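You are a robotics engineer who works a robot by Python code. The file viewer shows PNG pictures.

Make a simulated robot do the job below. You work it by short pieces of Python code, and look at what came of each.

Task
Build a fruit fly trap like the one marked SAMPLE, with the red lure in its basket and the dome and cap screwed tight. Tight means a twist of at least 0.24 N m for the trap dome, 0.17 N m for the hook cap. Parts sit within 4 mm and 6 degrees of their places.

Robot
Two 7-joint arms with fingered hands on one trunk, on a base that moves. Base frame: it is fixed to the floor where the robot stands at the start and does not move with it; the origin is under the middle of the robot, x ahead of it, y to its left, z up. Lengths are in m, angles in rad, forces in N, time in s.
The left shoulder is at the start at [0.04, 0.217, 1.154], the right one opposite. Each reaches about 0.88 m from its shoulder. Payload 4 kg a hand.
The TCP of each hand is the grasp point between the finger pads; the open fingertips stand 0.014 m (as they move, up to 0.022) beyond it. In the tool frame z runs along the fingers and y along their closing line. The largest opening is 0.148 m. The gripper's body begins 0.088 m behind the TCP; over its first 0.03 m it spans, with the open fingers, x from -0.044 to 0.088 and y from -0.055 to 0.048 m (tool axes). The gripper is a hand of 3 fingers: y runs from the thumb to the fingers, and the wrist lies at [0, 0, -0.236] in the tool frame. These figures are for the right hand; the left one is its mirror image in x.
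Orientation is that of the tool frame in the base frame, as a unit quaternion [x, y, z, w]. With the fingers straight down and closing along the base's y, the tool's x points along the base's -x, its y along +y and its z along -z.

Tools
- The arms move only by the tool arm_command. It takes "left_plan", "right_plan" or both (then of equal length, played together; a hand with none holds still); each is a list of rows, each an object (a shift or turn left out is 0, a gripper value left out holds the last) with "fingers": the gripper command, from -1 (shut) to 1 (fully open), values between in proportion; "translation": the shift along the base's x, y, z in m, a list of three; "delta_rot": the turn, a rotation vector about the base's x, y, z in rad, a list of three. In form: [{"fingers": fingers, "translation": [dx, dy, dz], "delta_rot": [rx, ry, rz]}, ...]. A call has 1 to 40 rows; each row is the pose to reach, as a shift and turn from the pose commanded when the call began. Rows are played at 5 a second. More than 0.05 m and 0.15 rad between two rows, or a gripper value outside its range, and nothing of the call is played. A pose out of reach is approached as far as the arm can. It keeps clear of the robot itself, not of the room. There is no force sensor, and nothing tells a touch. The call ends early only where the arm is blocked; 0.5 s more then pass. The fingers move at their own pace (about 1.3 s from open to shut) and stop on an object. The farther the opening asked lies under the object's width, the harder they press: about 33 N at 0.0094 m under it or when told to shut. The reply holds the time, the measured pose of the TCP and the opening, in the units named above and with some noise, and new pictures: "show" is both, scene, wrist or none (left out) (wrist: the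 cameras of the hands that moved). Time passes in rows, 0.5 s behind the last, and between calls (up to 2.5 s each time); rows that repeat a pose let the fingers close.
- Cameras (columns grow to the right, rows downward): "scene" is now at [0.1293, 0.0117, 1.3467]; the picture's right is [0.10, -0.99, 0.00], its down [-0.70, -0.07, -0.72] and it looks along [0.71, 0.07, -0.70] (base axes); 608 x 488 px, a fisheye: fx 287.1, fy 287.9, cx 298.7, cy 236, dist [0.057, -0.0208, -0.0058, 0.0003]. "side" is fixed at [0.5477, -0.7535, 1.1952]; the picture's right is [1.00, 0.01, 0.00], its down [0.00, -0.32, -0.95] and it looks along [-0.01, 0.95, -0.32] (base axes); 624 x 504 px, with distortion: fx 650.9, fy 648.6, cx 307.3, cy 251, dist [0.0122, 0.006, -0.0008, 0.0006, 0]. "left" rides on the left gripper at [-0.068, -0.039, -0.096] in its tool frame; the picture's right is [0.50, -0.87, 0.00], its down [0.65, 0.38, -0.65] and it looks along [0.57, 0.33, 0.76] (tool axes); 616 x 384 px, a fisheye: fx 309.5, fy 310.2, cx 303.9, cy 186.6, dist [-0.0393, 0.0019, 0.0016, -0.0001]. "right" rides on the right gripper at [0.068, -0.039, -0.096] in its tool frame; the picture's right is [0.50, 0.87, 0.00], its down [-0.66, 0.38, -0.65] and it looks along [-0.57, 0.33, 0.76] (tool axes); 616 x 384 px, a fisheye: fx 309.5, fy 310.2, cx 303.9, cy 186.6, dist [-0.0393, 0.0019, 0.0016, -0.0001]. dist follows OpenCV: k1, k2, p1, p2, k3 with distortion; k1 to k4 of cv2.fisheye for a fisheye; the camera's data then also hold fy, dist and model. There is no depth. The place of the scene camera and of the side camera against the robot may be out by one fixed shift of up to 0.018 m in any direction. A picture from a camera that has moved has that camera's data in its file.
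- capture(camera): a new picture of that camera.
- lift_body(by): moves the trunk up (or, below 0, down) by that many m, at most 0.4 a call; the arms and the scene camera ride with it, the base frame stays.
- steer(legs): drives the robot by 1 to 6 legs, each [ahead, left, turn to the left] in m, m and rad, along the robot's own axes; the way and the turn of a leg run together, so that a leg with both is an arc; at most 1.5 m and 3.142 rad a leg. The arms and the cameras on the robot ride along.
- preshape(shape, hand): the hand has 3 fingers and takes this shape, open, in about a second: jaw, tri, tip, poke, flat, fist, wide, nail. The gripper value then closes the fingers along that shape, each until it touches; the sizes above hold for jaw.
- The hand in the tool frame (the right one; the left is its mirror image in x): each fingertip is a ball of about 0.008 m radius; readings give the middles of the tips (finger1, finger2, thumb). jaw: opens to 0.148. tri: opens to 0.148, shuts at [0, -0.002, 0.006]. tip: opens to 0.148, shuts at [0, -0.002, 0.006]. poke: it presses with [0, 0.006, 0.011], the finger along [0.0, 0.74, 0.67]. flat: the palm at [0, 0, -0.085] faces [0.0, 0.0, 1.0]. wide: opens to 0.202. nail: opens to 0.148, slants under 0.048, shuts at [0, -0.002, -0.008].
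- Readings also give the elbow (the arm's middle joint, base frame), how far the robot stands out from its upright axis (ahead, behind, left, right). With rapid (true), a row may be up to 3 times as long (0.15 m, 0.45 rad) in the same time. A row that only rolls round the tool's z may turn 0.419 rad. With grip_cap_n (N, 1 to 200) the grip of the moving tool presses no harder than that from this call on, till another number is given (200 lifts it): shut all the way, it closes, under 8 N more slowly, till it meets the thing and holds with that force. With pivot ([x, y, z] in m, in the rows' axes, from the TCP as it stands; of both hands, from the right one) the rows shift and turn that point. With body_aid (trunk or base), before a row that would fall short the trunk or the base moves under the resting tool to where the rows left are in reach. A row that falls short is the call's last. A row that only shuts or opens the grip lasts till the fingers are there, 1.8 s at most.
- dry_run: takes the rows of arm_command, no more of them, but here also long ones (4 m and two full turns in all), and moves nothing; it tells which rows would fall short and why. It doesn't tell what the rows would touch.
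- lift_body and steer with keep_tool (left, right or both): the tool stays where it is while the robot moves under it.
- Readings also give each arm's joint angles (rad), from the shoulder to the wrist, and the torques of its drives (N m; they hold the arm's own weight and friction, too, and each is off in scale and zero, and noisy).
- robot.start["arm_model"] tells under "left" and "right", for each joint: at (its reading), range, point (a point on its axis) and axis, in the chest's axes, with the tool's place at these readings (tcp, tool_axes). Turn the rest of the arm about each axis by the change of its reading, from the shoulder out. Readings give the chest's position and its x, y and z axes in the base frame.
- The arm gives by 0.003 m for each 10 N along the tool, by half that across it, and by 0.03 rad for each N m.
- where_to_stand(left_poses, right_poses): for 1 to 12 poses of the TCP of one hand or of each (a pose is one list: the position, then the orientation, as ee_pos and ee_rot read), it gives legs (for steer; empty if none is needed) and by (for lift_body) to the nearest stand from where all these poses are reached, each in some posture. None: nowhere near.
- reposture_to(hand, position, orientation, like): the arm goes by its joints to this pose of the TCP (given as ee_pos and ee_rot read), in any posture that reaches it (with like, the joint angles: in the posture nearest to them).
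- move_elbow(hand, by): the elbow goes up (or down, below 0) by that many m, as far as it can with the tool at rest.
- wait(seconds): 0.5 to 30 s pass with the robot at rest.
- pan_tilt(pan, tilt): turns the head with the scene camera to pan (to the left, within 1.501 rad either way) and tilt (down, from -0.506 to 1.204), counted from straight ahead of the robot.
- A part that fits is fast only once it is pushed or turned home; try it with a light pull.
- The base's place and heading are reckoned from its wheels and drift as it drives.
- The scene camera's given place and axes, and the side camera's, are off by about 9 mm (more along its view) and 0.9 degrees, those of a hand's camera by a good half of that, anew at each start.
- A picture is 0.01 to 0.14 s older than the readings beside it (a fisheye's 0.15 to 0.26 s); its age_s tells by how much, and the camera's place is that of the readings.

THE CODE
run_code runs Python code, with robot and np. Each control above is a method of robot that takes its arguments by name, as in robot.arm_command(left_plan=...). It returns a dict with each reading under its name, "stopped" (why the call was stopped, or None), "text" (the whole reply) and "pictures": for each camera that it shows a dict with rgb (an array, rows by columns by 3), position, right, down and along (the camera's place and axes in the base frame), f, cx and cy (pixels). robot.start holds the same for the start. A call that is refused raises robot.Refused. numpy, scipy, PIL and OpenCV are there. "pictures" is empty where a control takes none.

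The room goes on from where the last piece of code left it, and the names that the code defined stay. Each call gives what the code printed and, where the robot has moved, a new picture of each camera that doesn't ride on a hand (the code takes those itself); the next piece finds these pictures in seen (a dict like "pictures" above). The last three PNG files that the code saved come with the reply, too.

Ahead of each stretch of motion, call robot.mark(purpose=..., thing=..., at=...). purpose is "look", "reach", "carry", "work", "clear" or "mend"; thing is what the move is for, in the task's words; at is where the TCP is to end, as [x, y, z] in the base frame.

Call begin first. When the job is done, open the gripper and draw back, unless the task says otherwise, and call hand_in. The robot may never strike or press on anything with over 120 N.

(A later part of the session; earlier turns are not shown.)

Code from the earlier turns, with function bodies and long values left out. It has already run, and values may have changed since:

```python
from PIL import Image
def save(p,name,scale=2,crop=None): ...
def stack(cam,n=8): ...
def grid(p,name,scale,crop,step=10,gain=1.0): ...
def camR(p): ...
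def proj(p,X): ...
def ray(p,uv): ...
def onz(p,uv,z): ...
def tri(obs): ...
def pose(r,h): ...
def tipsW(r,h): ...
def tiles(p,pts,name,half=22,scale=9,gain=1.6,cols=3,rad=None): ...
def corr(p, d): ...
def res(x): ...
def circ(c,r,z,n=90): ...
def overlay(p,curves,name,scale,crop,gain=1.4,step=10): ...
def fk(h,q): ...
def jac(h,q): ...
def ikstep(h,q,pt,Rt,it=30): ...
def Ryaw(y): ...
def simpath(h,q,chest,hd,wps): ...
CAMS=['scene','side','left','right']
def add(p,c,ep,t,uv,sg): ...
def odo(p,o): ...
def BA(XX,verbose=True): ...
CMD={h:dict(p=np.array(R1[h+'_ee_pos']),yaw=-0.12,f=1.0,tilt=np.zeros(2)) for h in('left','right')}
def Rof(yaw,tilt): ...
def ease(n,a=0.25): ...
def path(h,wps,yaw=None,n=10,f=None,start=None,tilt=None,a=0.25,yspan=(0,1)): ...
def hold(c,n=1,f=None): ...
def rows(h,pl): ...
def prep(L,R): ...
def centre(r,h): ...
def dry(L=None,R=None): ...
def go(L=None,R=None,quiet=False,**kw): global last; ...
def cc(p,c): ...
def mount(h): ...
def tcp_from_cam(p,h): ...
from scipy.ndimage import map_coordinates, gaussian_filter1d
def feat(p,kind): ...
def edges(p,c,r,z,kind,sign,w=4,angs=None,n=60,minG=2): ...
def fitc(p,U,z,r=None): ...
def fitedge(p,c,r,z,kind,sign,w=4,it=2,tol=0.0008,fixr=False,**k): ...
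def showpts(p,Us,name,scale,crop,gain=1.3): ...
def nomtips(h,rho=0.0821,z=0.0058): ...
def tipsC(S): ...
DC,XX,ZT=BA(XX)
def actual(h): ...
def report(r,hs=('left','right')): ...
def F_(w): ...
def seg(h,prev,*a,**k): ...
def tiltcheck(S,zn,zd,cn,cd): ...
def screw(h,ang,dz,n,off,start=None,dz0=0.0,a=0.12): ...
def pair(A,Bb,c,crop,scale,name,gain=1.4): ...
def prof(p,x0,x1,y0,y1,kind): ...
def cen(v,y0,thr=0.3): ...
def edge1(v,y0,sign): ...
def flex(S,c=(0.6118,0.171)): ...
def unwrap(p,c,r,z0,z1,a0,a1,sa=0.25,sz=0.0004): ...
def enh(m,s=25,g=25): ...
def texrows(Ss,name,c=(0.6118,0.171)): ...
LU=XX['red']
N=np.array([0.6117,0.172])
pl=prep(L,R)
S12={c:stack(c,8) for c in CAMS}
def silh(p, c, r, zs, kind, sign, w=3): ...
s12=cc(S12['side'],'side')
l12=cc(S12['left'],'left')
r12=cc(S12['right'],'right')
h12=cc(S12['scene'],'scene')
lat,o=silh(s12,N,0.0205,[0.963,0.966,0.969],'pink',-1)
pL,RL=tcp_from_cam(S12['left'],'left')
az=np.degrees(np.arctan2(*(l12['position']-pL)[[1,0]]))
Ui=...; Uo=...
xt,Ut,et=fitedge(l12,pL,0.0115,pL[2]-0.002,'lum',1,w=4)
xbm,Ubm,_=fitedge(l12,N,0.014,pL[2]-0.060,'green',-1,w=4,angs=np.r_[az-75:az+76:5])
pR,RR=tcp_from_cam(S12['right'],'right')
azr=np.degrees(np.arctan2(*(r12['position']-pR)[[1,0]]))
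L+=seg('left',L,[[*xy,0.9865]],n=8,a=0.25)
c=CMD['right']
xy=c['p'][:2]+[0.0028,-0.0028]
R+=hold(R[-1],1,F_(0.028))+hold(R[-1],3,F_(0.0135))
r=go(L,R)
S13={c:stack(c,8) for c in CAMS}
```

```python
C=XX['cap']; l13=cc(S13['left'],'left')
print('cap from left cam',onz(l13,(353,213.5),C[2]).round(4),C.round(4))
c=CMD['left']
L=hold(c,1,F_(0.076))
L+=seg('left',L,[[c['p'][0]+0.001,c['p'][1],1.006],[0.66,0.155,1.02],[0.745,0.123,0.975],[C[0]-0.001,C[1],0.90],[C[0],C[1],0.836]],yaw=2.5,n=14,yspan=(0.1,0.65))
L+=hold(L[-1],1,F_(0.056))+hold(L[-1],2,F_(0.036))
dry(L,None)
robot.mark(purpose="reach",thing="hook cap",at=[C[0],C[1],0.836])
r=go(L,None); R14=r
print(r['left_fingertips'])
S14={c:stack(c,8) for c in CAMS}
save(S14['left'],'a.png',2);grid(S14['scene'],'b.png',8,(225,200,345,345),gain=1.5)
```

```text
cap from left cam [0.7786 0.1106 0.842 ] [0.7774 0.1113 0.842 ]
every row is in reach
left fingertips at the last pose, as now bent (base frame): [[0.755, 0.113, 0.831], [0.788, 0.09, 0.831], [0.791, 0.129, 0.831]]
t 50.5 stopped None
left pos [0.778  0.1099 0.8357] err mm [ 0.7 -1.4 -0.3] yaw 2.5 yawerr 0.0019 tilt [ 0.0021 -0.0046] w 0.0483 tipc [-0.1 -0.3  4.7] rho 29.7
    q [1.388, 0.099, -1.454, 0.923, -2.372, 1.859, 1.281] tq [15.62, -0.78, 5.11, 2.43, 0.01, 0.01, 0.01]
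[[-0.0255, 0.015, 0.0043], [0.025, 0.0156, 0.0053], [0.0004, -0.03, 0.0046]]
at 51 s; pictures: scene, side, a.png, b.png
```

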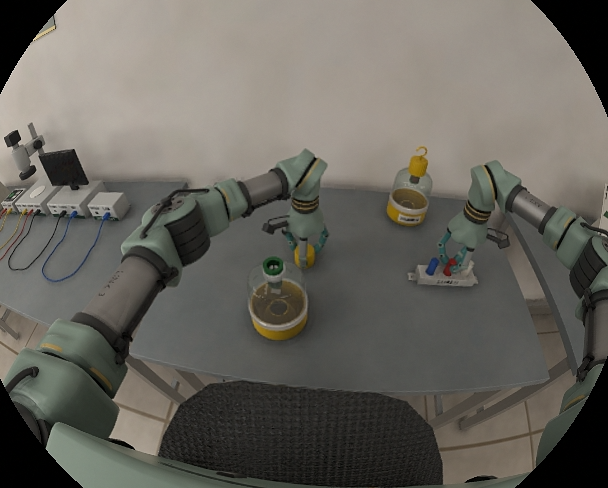

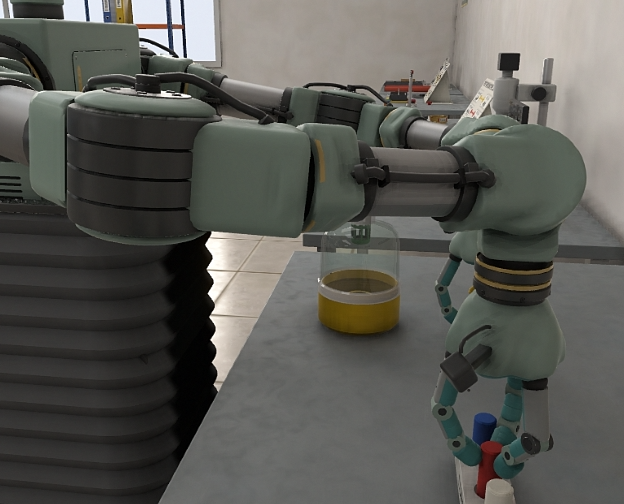

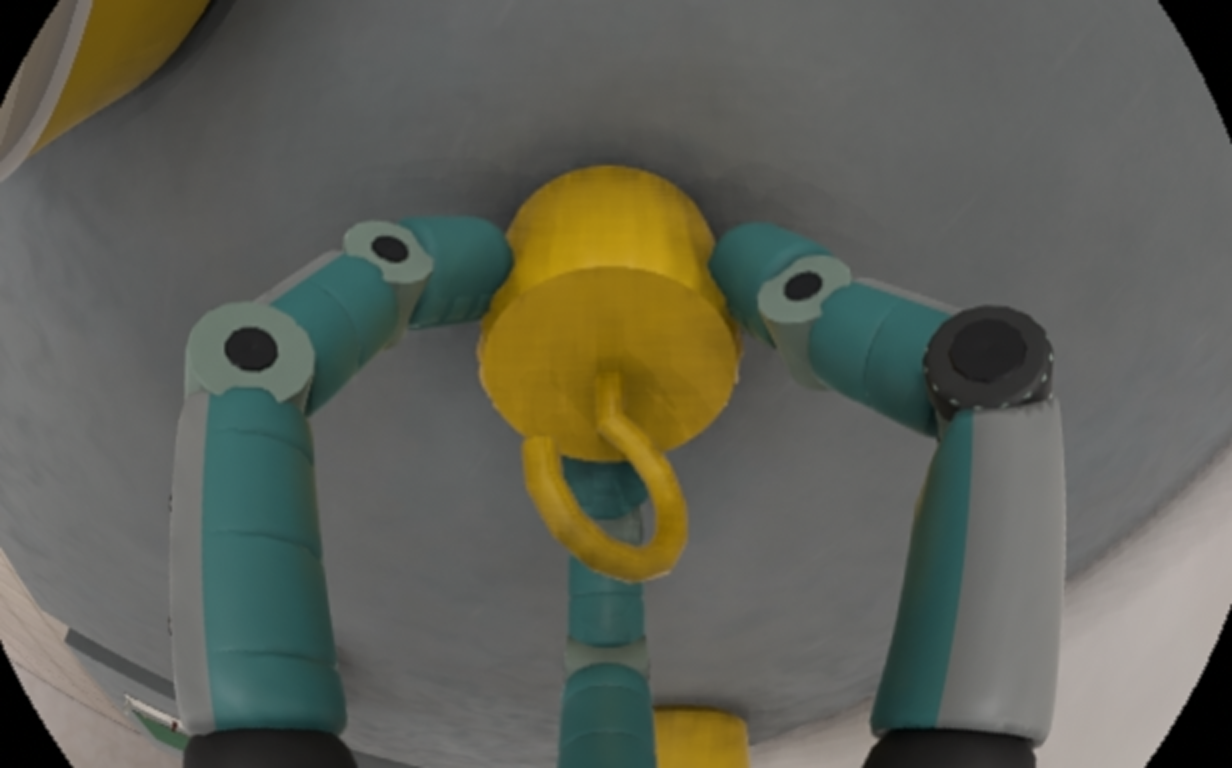

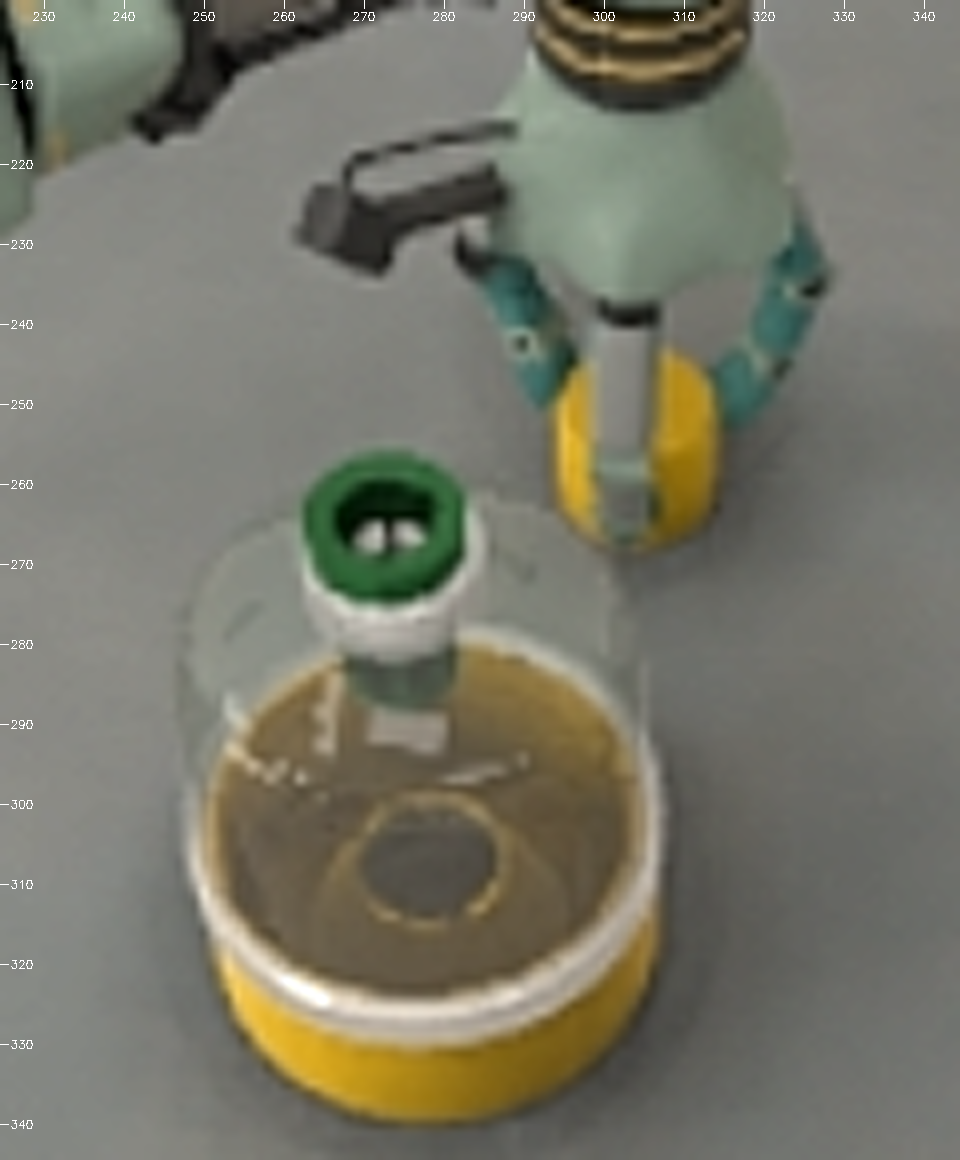

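```python
c=CMD['left']
L=path('left',[[c['p'][0],c['p'][1]+0.003,0.87],[0.765,0.22,0.965],[0.72,0.335,1.025],[0.675,0.395,1.04]],yaw=3.6,n=14,yspan=(0.1,1))
c=CMD['right']
R=path('right',[[c['p'][0],c['p'][1],0.90]],n=4,a=0.1)
R+=seg('right',R,[[0.697,-0.245,0.945],[0.665,-0.10,1.04],[0.622,0.11,1.072],[0.6112,0.167,1.066],[0.6108,0.1728,1.059]],yaw=0.75,n=17,a=0.2)
pl=prep(L,R); print('min gap',min(np.linalg.norm((a['p']-b['p'])[:2]) for a,b in zip(pl['left'],pl['right'])))
dry(L,R)
robot.mark(purpose="carry",thing="red lure to the basket; hook cap lifted",at=list(R[-1]['p']))
r=go(L,R); R15=r
print(r['left_fingertips'],r['right_fingertips'])
S15={c:stack(c,10) for c in CAMS}
grid(S15['right'],'a.png',6,(200,20,400,230),gain=1.4);grid(S15['side'],'b.png',9,(315,130,410,260),gain=1.3);grid(S15['scene'],'c.png',14,(245,215,305,290),gain=1.6)
```

```text
min gap 0.23128873729604738
every row is in reach
left fingertips at the last pose, as now bent (base frame): [[0.658, 0.37, 1.035], [0.705, 0.392, 1.035], [0.662, 0.422, 1.036]]
right fingertips at the last pose, as now bent (base frame): [[0.595, 0.169, 1.055], [0.615, 0.188, 1.055], [0.621, 0.162, 1.055]]
t 56.1 stopped None
left pos [0.6759 0.3955 1.0403] err mm [0.9 0.5 0.3] yaw 3.6 yawerr 0.0005 tilt [-0.0009 -0.0011] w 0.0484 tipc [-0.1 -0.7  5.1] rho 29.5
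    q [1.679, 0.915, -1.312, 1.749, -2.374, 2.429, 2.082] tq [12.11, -2.92, 6.25, -0.27, 0.0, 0.12, -0.1]
right pos [0.6116 0.172  1.0588] err mm [ 0.8 -0.8 -0.2] yaw 0.75 yawerr -0.003 tilt [0.0004 0.0022] w 0.0187 tipc [0.7 0.2 4.9] rho 15.3
    q [1.833, 0.016, -1.449, 1.484, -2.047, 2.121, 1.477] tq [18.2, 1.0, 6.36, -1.69, -0.02, 0.02, -0.12]
[[-0.025, 0.0152, 0.0053], [0.0253, 0.0145, 0.005], [0.0, -0.0302, 0.0051]] [[0.0143, 0.0072, 0.0053], [-0.0126, 0.0077, 0.0048], [0.0002, -0.015, 0.0045]]
at 56 s; pictures: scene, side, a.png, b.png, c.png
```

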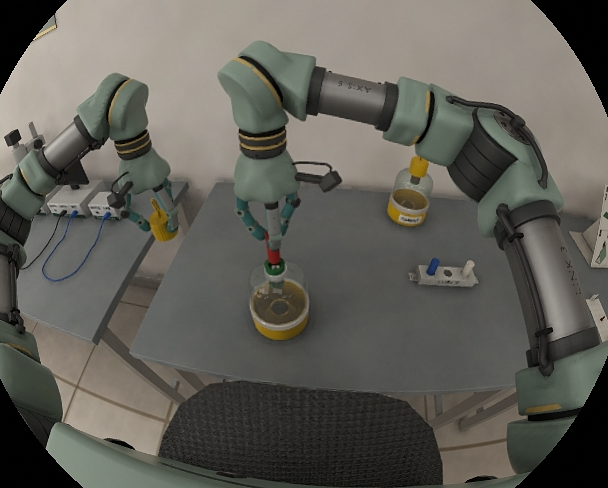

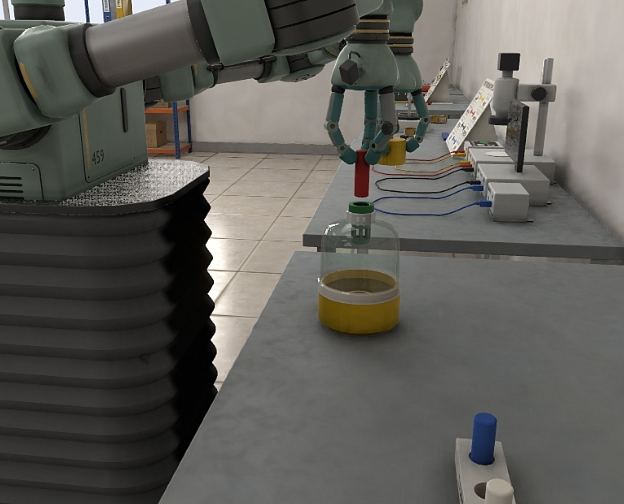

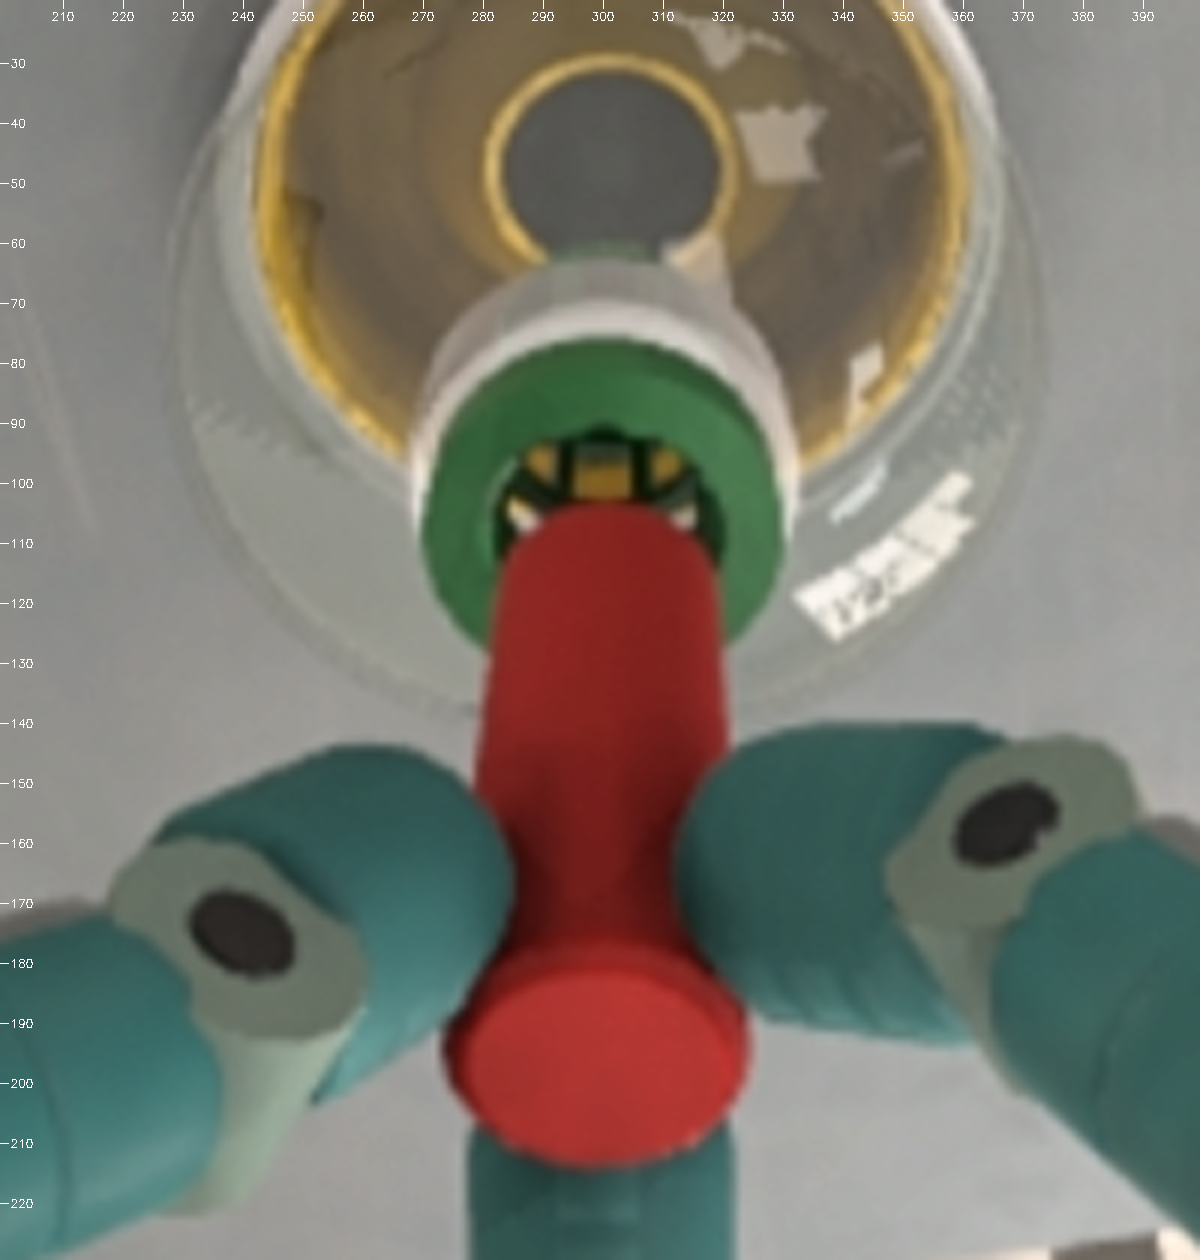

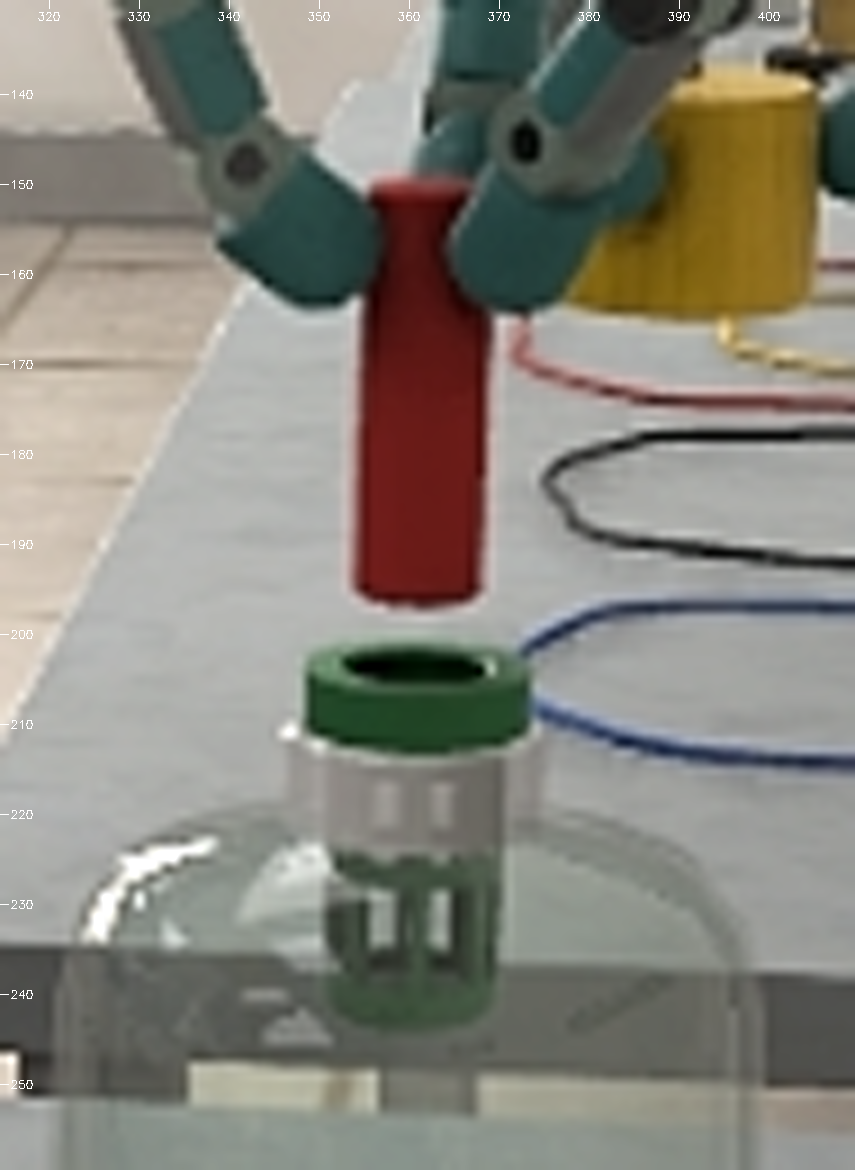

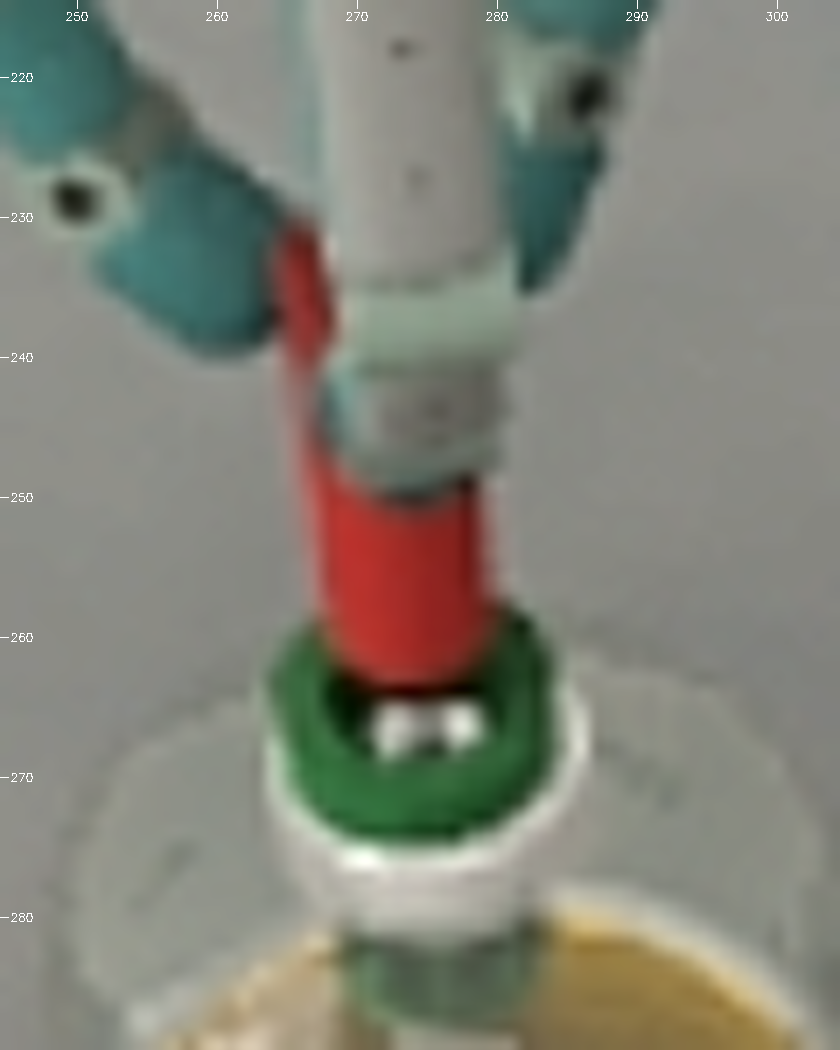

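```python
s15=cc(S15['side'],'side'); r15=cc(S15['right'],'right'); h15=cc(S15['scene'],'scene')
for nm_,p,zl in(('side',s15,[0.998,1.003,1.01,1.02,1.03]),('scene',h15,[0.997,1.0,1.004]),('right',r15,[1.0,1.005,1.01,1.02])):
    lat,o=silh(p,N,0.0103,zl,'red',-1); print(nm_,lat.round(2),'lure',(o*1000).round(2).tolist())
    lat,o=silh(p,N,0.018,[0.977,0.979,0.981],'green',-1); print('     flange',(o*1000).round(2).tolist())
print('flange top z',tri([(s15,np.array((361,203.4))),(h15,np.array((273.7,264.2)))]))
print('lure bottom/top',[ (s15['position']+ray(s15,u)[0]*(0.172-s15['position'][1])/ray(s15,u)[0][1]).round(4) for u in [(361,195.3),(362,150.2),(361,203.4),(360.3,241.3),(361,211),(345,163.8)]])
```

```text
side [ 1.   -0.07] lure [[-1.88, 9.94], [-1.77, 10.12], [-1.62, 10.19], [-1.58, 10.23], [-1.58, 10.08]]
     flange [[-1.27, 17.89], [-1.31, 17.93], [-1.31, 17.93]]
scene [ 0.12 -0.99] lure [[-0.83, 10.34], [-1.01, 10.34], [-1.04, 10.3]]
     flange [[-1.36, 17.73], [-1.13, 17.95], [-1.08, 18.09]]
right [ 0.95 -0.31] lure [[0.62, 10.7], [0.69, 10.58], [0.61, 10.53], [0.65, 10.52]]
     flange [[0.84, 18.43], [0.85, 18.44], [0.9, 18.37]]
flange top z (array([0.6101, 0.1739, 0.9836]), [array([-0.3,  0.2]), array([-0. , -0.3])])
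lure bottom/top [array([0.6101, 0.172 , 0.9964]), array([0.61  , 0.172 , 1.0613]), array([0.6104, 0.172 , 0.9844]), array([0.6107, 0.172 , 0.9271]), array([0.6107, 0.172 , 0.9731]), array([0.5864, 0.172 , 1.042 ])]
at 56 s; pictures: none, as the robot has not moved
```

```python
c=CMD['right']; xy=c['p'][:2]+[0.0005,0.0002]
R=path('right',[[*xy,c['p'][2]-0.006],[*xy,c['p'][2]-0.0575]],n=10,a=0.4)
robot.mark(purpose="carry",thing="red lure into the basket",at=list(R[-1]['p']))
r=go(None,R); R16=r
print(r['right_fingertips'])
S16={c:stack(c,8) for c in CAMS}
grid(S16['right'],'a.png',5,(200,20,400,230),gain=1.4);grid(S16['side'],'b.png',9,(315,150,410,260),gain=1.3)
```

```text
t 58.4 stopped None
right pos [0.6115 0.1731 1.003 ] err mm [0.2 0.1 1.5] yaw 0.75 yawerr -0.0018 tilt [0.0005 0.0023] w 0.0189 tipc [0.7 0.2 4.9] rho 15.3
    q [1.726, 0.026, -1.485, 1.548, -2.103, 2.042, 1.553] tq [17.86, 1.55, 6.55, -0.6, -0.12, -0.12, -0.07]
[[0.0143, 0.0072, 0.0053], [-0.0126, 0.0077, 0.0048], [0.0002, -0.015, 0.0045]]
at 58 s; pictures: scene, side, a.png, b.png
```

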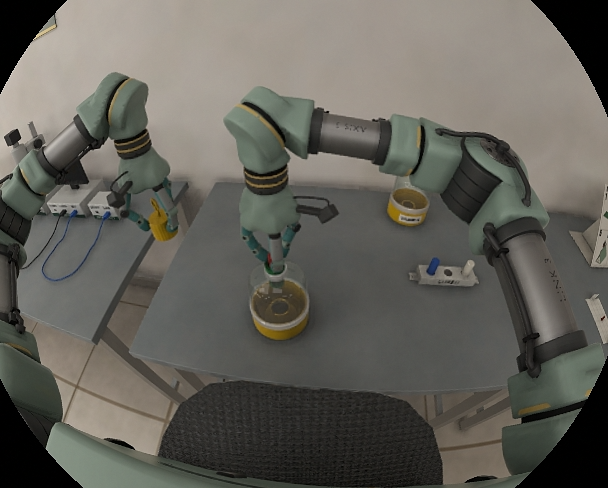

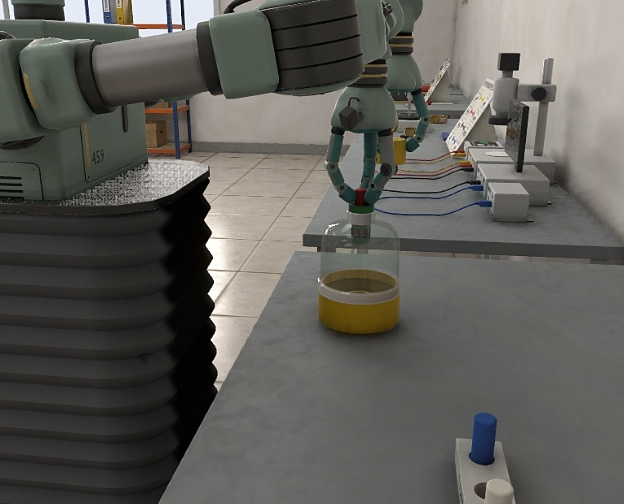

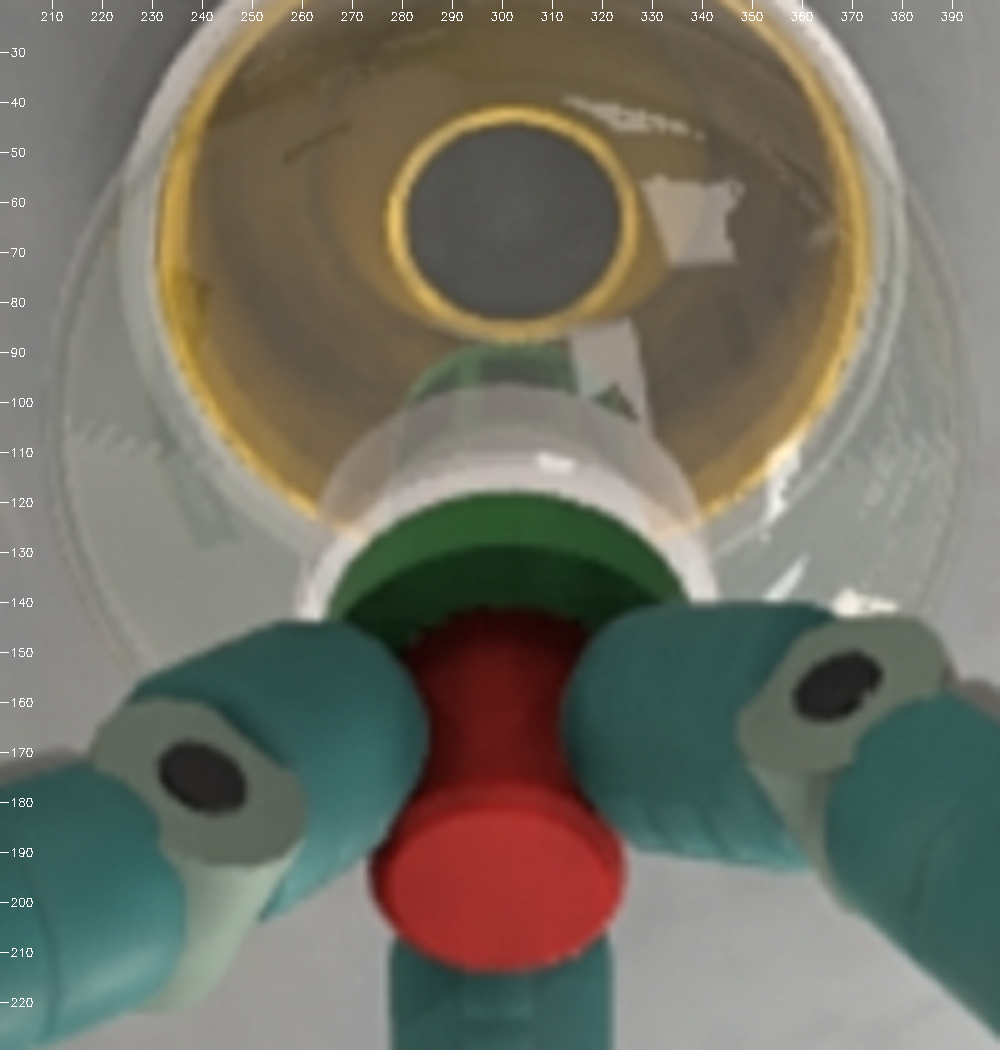

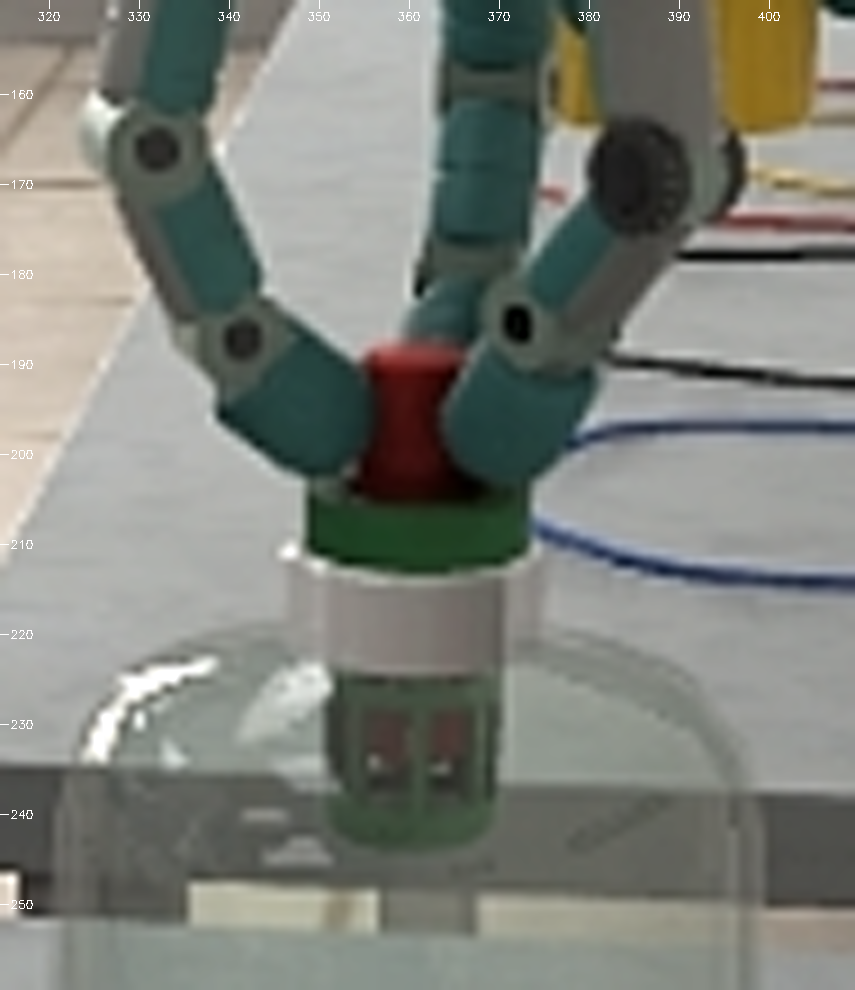

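```python
c=CMD['right']
R=hold(c,1,F_(0.05))
R+=seg('right',R,[[c['p'][0],c['p'][1]-0.002,1.03],[0.595,0.12,1.065],[0.52,-0.08,1.085]],yaw=0.45,n=11)
for i in range(4,len(R)): R[i]['f']=1.0
L=hold(CMD['left'],6)
L+=seg('left',L,[[0.64,0.28,1.058],[0.614,0.185,1.056],[0.6100,0.1738,1.047]],yaw=3.7,n=9)
pl=prep(L,R); print('min gap',min(np.linalg.norm((a['p']-b['p'])[:2]) for a,b in zip(pl['left'],pl['right'])))
dry(L,R)
robot.mark(purpose="carry",thing="hook cap over the neck; right hand lets go of the lure and draws back",at=list(L[-1]['p']))
r=go(L,R); R17=r
print(r['left_fingertips'])
S17={c:stack(c,10) for c in CAMS}
grid(S17['left'],'a.png',5,(180,0,430,300),gain=1.4);grid(S17['side'],'b.png',9,(315,120,410,260),gain=1.3);grid(S17['scene'],'c.png',13,(240,205,310,295),gain=1.6)
```

```text
min gap 0.23095819968124104
every row is in reach
left fingertips at the last pose, as now bent (base frame): [[0.597, 0.148, 1.042], [0.639, 0.174, 1.042], [0.594, 0.199, 1.042]]
right fingertips at the last pose, as now bent (base frame): [[0.504, -0.08, 1.081], [0.528, -0.067, 1.081], [0.527, -0.093, 1.081]]
t 63.8 stopped None
left pos [0.6105 0.1747 1.0466] err mm [ 0.5  0.9 -0.4] yaw 3.7 yawerr -0.0036 tilt [-0.0013  0.0009] w 0.0484 tipc [-0.  -0.7  5. ] rho 29.5
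    q [1.618, 0.415, -1.197, 1.854, -2.403, 2.505, 2.733] tq [12.71, 0.17, 6.12, 0.09, 0.06, -0.05, 0.01]
right pos [ 0.5214 -0.0782  1.086 ] err mm [1.4 1.8 1. ] yaw 0.45 yawerr 0.0007 tilt [-0.0002  0.0076] w 0.1477 tipc [0.1 0.2 6.2] rho 82.0
    q [1.885, 0.737, -1.375, 2.087, -1.974, 2.262, 1.602] tq [13.64, -2.3, 5.56, -1.42, 0.02, -0.06, -0.1]
[[-0.0255, 0.0143, 0.005], [0.0253, 0.0145, 0.005], [0.0, -0.0302, 0.0051]]
at 64 s; pictures: scene, side, a.png, b.png, c.png
```

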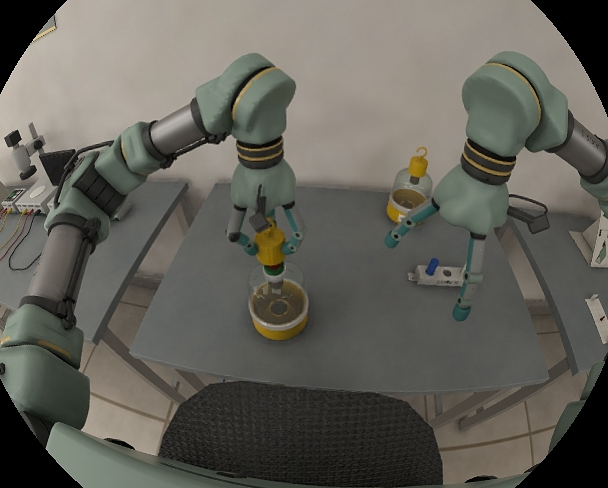

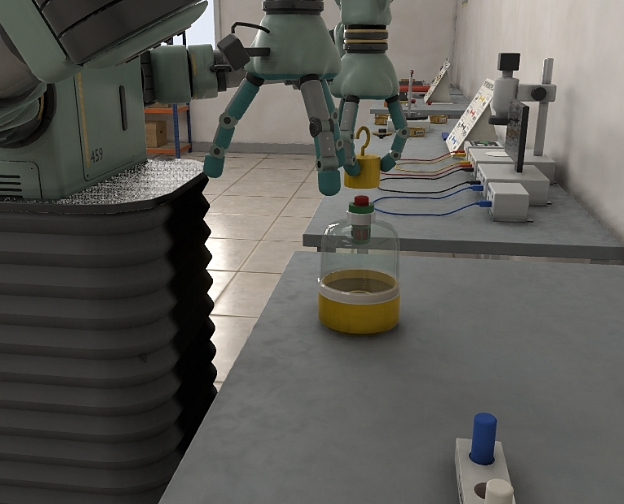

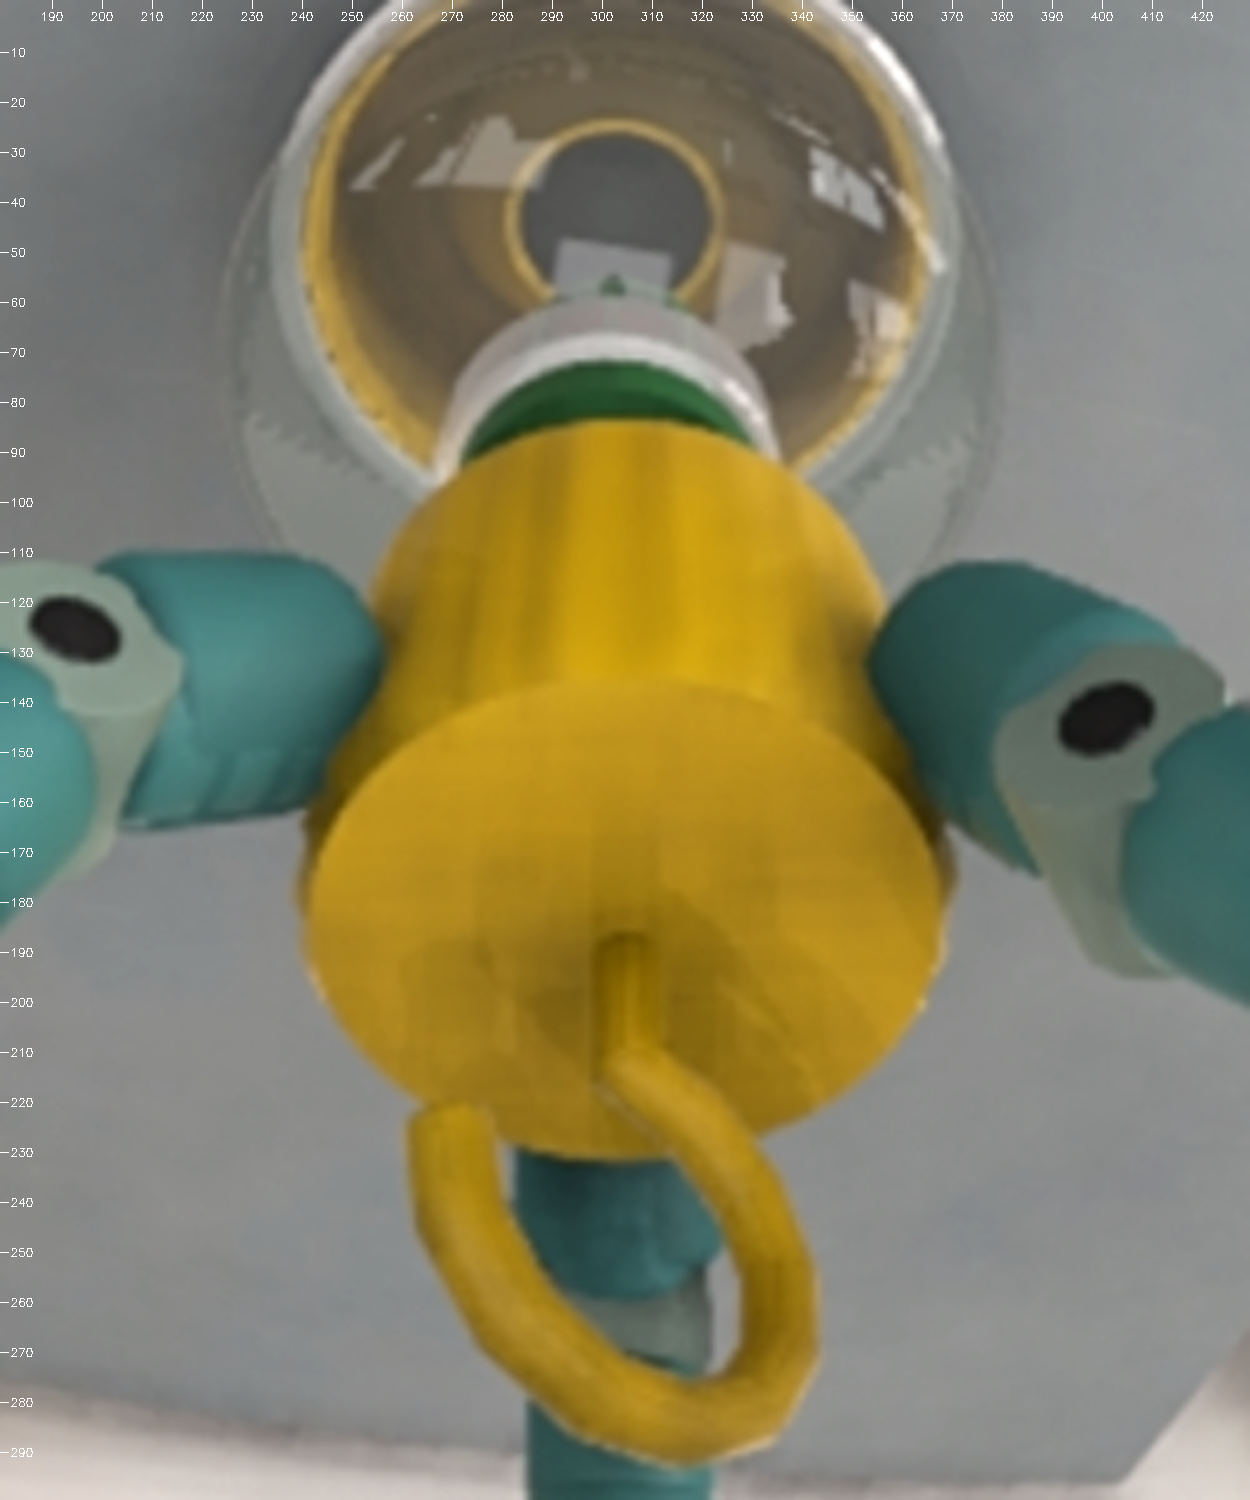

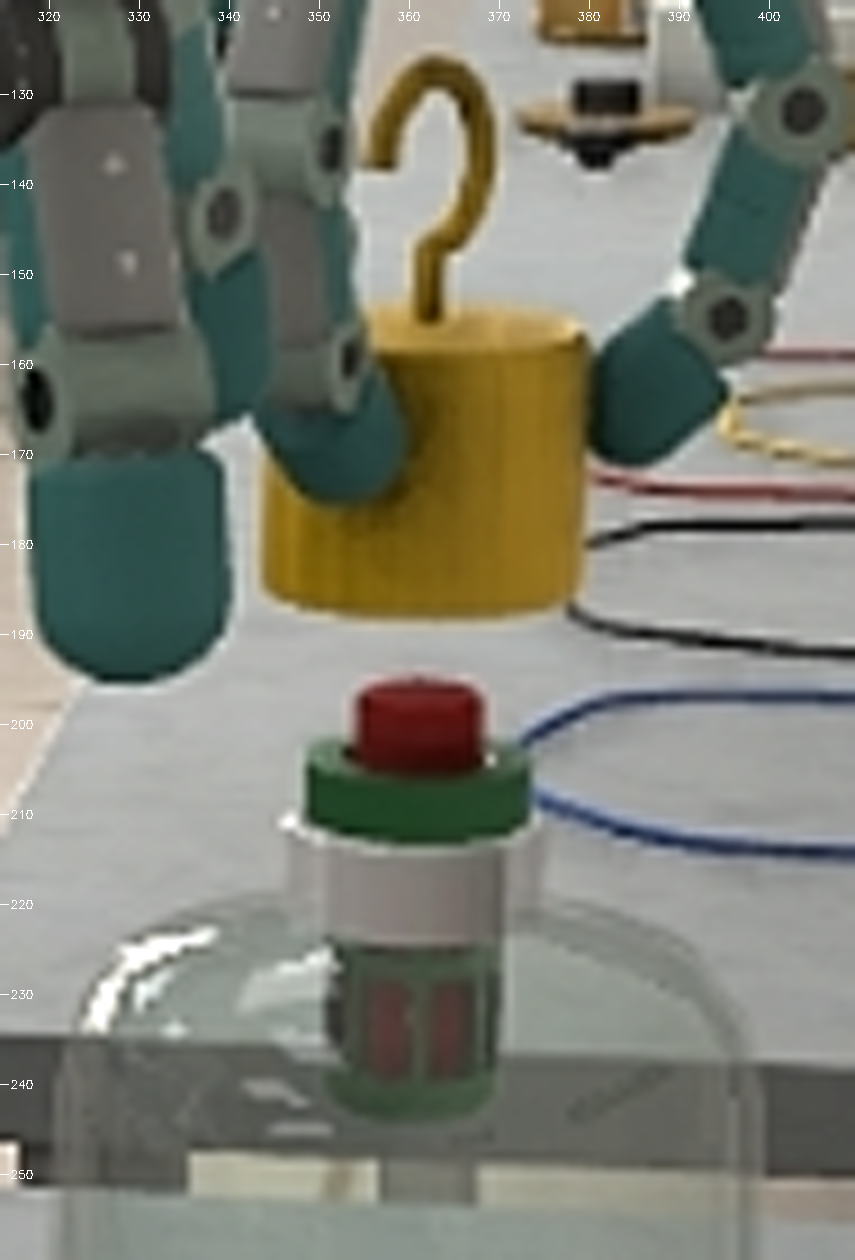

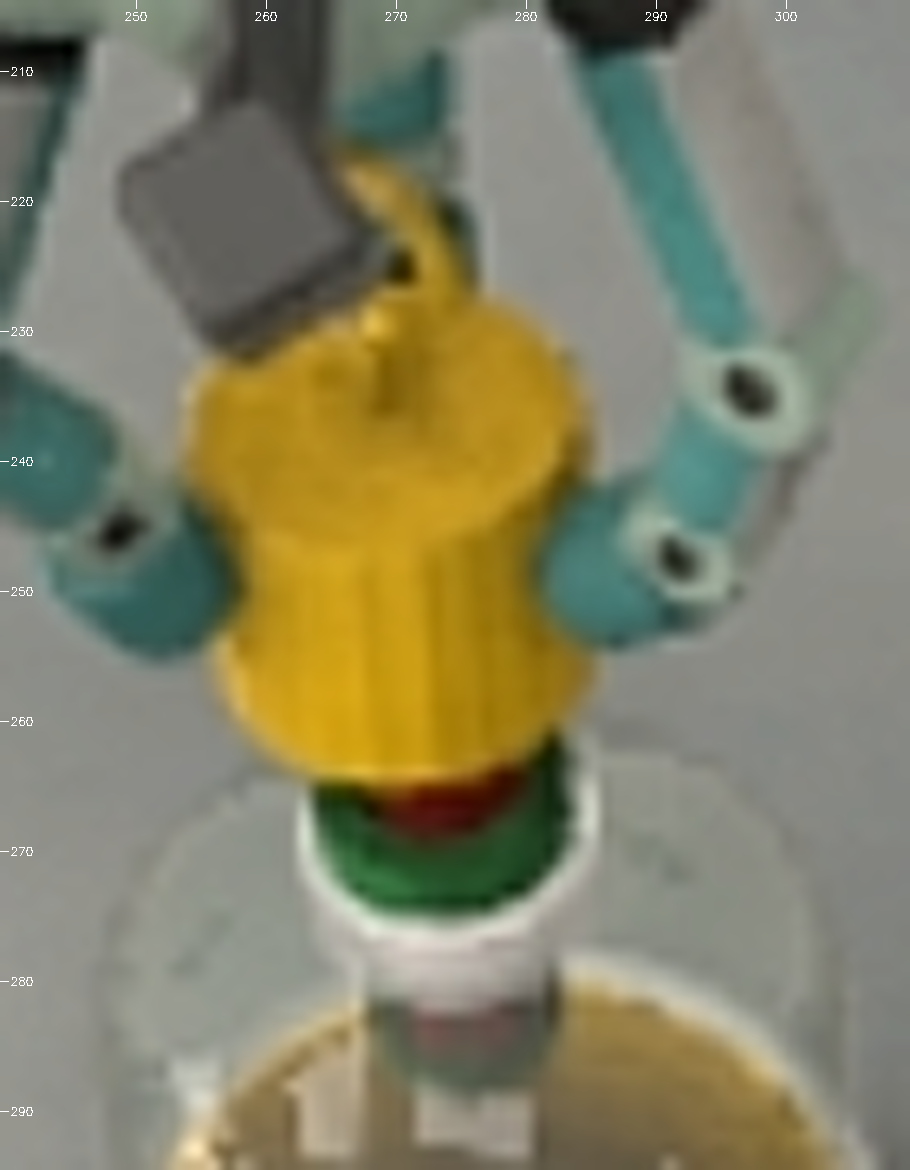

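```python
s17=cc(S17['side'],'side'); l17=cc(S17['left'],'left'); h17=cc(S17['scene'],'scene')
def planez(p,u,y=0.172): r=ray(p,u)[0]; return (p['position']+r*(y-p['position'][1])/r[1]).round(4)
print('lure top',planez(s17,(361,196.3)),'cap bottom',planez(s17,(361.5,184.6)),'cap top',planez(s17,(362.3,155.3)))
lat,o=silh(s17,N,0.0255,[1.014,1.017,1.02,1.023],'yellow',-1); print('side cap',lat.round(2),(o*1000).round(2).tolist())
lat,o=silh(s17,N,0.018,[0.977,0.979,0.981],'green',-1); print('side flange',(o*1000).round(2).tolist())
for y0,y1 in((213,218),):
    v=prof_=feat(S17['side'],'lum')[y0:y1,340:382].mean(0); print(v.round(0)); print('neck u',edge1(v[:10],340,-1),edge1(v[32:],372,1))
print('proj N',proj(s17,[[*N,0.967]]))
lat,o=silh(h17,N,0.0255,[1.012,1.014,1.016],'yellow',-1); print('scene cap',lat.round(2),(o*1000).round(2).tolist())
lat,o=silh(h17,N,0.0205,[0.972,0.973],'lum',-1); print('scene neck',(o*1000).round(2).tolist())
lat,o=silh(h17,N,0.061,[0.82,0.83,0.84],'yellow',-1); print('scene base',(o*1000).round(2).tolist())
lat,o=silh(s17,N,0.061,[0.82,0.83,0.84],'yellow',-1); print('side base',(o*1000).round(2).tolist())
pL,RL=tcp_from_cam(S17['left'],'left'); az=np.degrees(np.arctan2(*(l17['position']-pL)[[1,0]])); print(pL,az)
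xo,Uo,eo=fitedge(l17,N,0.0205,0.9735,'lum',-1,w=3,angs=np.r_[az-70:az+71:5],fixr=True); print('neck',xo.round(4),len(Uo))
xk,Uk,_=fitedge(l17,N,0.018,0.9738,'green',-1,w=3,angs=np.r_[az-60:az+61:5],fixr=True); print('flange',xk.round(4))
xc,Uc,_=fitedge(l17,pL,0.0255,1.0115,'yellow',-1,w=4,angs=np.r_[az-60:az+61:5],fixr=True); print('cap bottom',xc.round(4))
print('cap top',onz(l17,(304.7,189.5),1.053).round(4))
showpts(l17,[Uo,Uk,Uc],'a.png',8,(235,45,375,140));
```

```text
lure top [0.6101 0.172  0.9949] cap bottom [0.6104 0.172  1.012 ] cap top [0.6106 0.172  1.0541]
side cap [ 1.   -0.07] [[-1.48, 25.25], [-1.47, 25.46], [-1.55, 25.39], [-1.58, 25.36]]
side flange [[-1.27, 17.82], [-1.23, 17.85], [-1.31, 17.93]]
[133. 133. 133. 133. 134. 135. 131. 116. 115. 119. 127. 114. 108. 110.
 107. 105.  99.  99.  92.  88.  88.  87.  86.  84.  82.  80.  79.  81.
  81.  80.  81. 103. 112. 107. 103. 113. 126. 125. 124. 123. 121. 120.]
neck u 346.38 375.14
proj N [[361.62046093 215.05964699]]
scene cap [ 0.13 -0.99] [[-3.2, 24.81], [-3.27, 24.81], [-3.27, 24.73]]
scene neck [[-0.6, 21.46], [-0.5, 21.46]]
scene base [[-0.68, 63.61], [-3.69, 60.33], [-1.71, 59.29]]
side base [[-1.95, 61.11], [-1.79, 61.34], [-1.82, 61.3]]
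[0.61052072 0.17469091 1.04663006] -178.24374240390065
neck [0.597  0.1733 0.0205] 2
Traceback (most recent call last):
  File "code16", line 31, in fitedge
    U=edges(p,c,r,z,kind,sign,w if i==0 else min(w,2.0),**k); x,e=fitc(p,U,z,r if fixr else None); c=x[:2]
                                                                  ~~~~^^^^^^^^^^^^^^^^^^^^^^^^^^^
  File "code16", line 24, in fitc
    P=onz(p,U,z)[:,:2]
      ~~~^^^^^^^
  File "code3", line 34, in onz
    r=ray(p,uv); t=(z-p['position'][2])/r[:,2]; return (p['position']+r*t[:,None]).squeeze()
  File "code3", line 21, in ray
    x=(uv[:,0]-p['cx'])/p['f']; y=(uv[:,1]-p['cy'])/p['fy']
       ~~^^^^^
IndexError: index 0 is out of bounds for axis 1 with size 0
at 64 s; pictures: none, as the robot has not moved
```

```python
def latpos(p,u,z): return onz(p,u,z).round(4)
print('neck near edge',latpos(l17,(301.3,66.3),0.9735),'flange near edge',latpos(l17,(301.2,71.5),0.9738),'cap near edge',latpos(l17,(305,83.3),1.0115))
c0=latpos(l17,(301.2,71.5),0.9738)[:2]+[0.018,0]
xk,Uk,_=fitedge(l17,c0,0.018,0.9738,'green',-1,w=3,angs=np.r_[az-55:az+56:5],fixr=True); print('flange',xk.round(4),len(Uk))
xc,Uc,_=fitedge(l17,pL,0.0255,1.0115,'yellow',-1,w=4,angs=np.r_[az-60:az+61:5],fixr=True); print('cap bottom',xc.round(4),len(Uc))
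print('cap top',onz(l17,(304.7,189.5),1.0535).round(4))
```

```text
neck near edge [0.5912 0.1729 0.9735] flange near edge [0.5943 0.1729 0.9738] cap near edge [0.5866 0.1746 1.0115]
Traceback (most recent call last):
  File "code16", line 31, in fitedge
    U=edges(p,c,r,z,kind,sign,w if i==0 else min(w,2.0),**k); x,e=fitc(p,U,z,r if fixr else None); c=x[:2]
                                                                  ~~~~^^^^^^^^^^^^^^^^^^^^^^^^^^^
  File "code16", line 24, in fitc
    P=onz(p,U,z)[:,:2]
      ~~~^^^^^^^
  File "code3", line 34, in onz
    r=ray(p,uv); t=(z-p['position'][2])/r[:,2]; return (p['position']+r*t[:,None]).squeeze()
  File "code3", line 21, in ray
    x=(uv[:,0]-p['cx'])/p['f']; y=(uv[:,1]-p['cy'])/p['fy']
       ~~^^^^^
IndexError: index 0 is out of bounds for axis 1 with size 0
at 64 s; pictures: none, as the robot has not moved
```

```python
c=CMD['left']; xy=c['p'][:2]+[0.0,-0.0023]
L=path('left',[[*xy,c['p'][2]-0.012]],n=3,yaw=3.78,a=0.1)
L+=seg('left',L,[[*xy,c['p'][2]-0.047]],n=7,a=0.3)
robot.mark(purpose="carry",thing="hook cap onto the dome's neck",at=list(L[-1]['p']))
r=go(L,None); R18=r
print(r['left_fingertips'])
S18={c:stack(c,10) for c in CAMS}
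s18=cc(S18['side'],'side')
grid(S18['left'],'a.png',4,(180,0,430,300),gain=1.4);grid(S18['side'],'b.png',10,(315,150,410,260),gain=1.3);grid(S18['scene'],'c.png',13,(240,215,310,305),gain=1.6)
def capbottom(S):
    p=cc(S['side'],'side'); v=edge1(prof(S['side'],358,364,205,232,'yellow'),205,-1); return v,planez(p,(361,v),0.1728-0.0255)
print(capbottom(S18))
```

```text
t 66.0 stopped None
left pos [0.611  0.1729 1.0016] err mm [1.  1.4 1.6] yaw 3.78 yawerr -0.0055 tilt [-0.001   0.0013] w 0.0484 tipc [-0.  -0.7  5. ] rho 29.5
    q [1.511, 0.415, -1.204, 1.894, -2.471, 2.464, 2.845] tq [12.41, -0.37, 5.49, 0.42, 0.05, 0.0, 0.05]
[[-0.0255, 0.0143, 0.005], [0.0253, 0.0145, 0.005], [0.0, -0.0302, 0.0051]]
(np.float64(219.94), array([0.6092, 0.1473, 0.9663]))
at 66 s; pictures: scene, side, a.png, b.png, c.png
```

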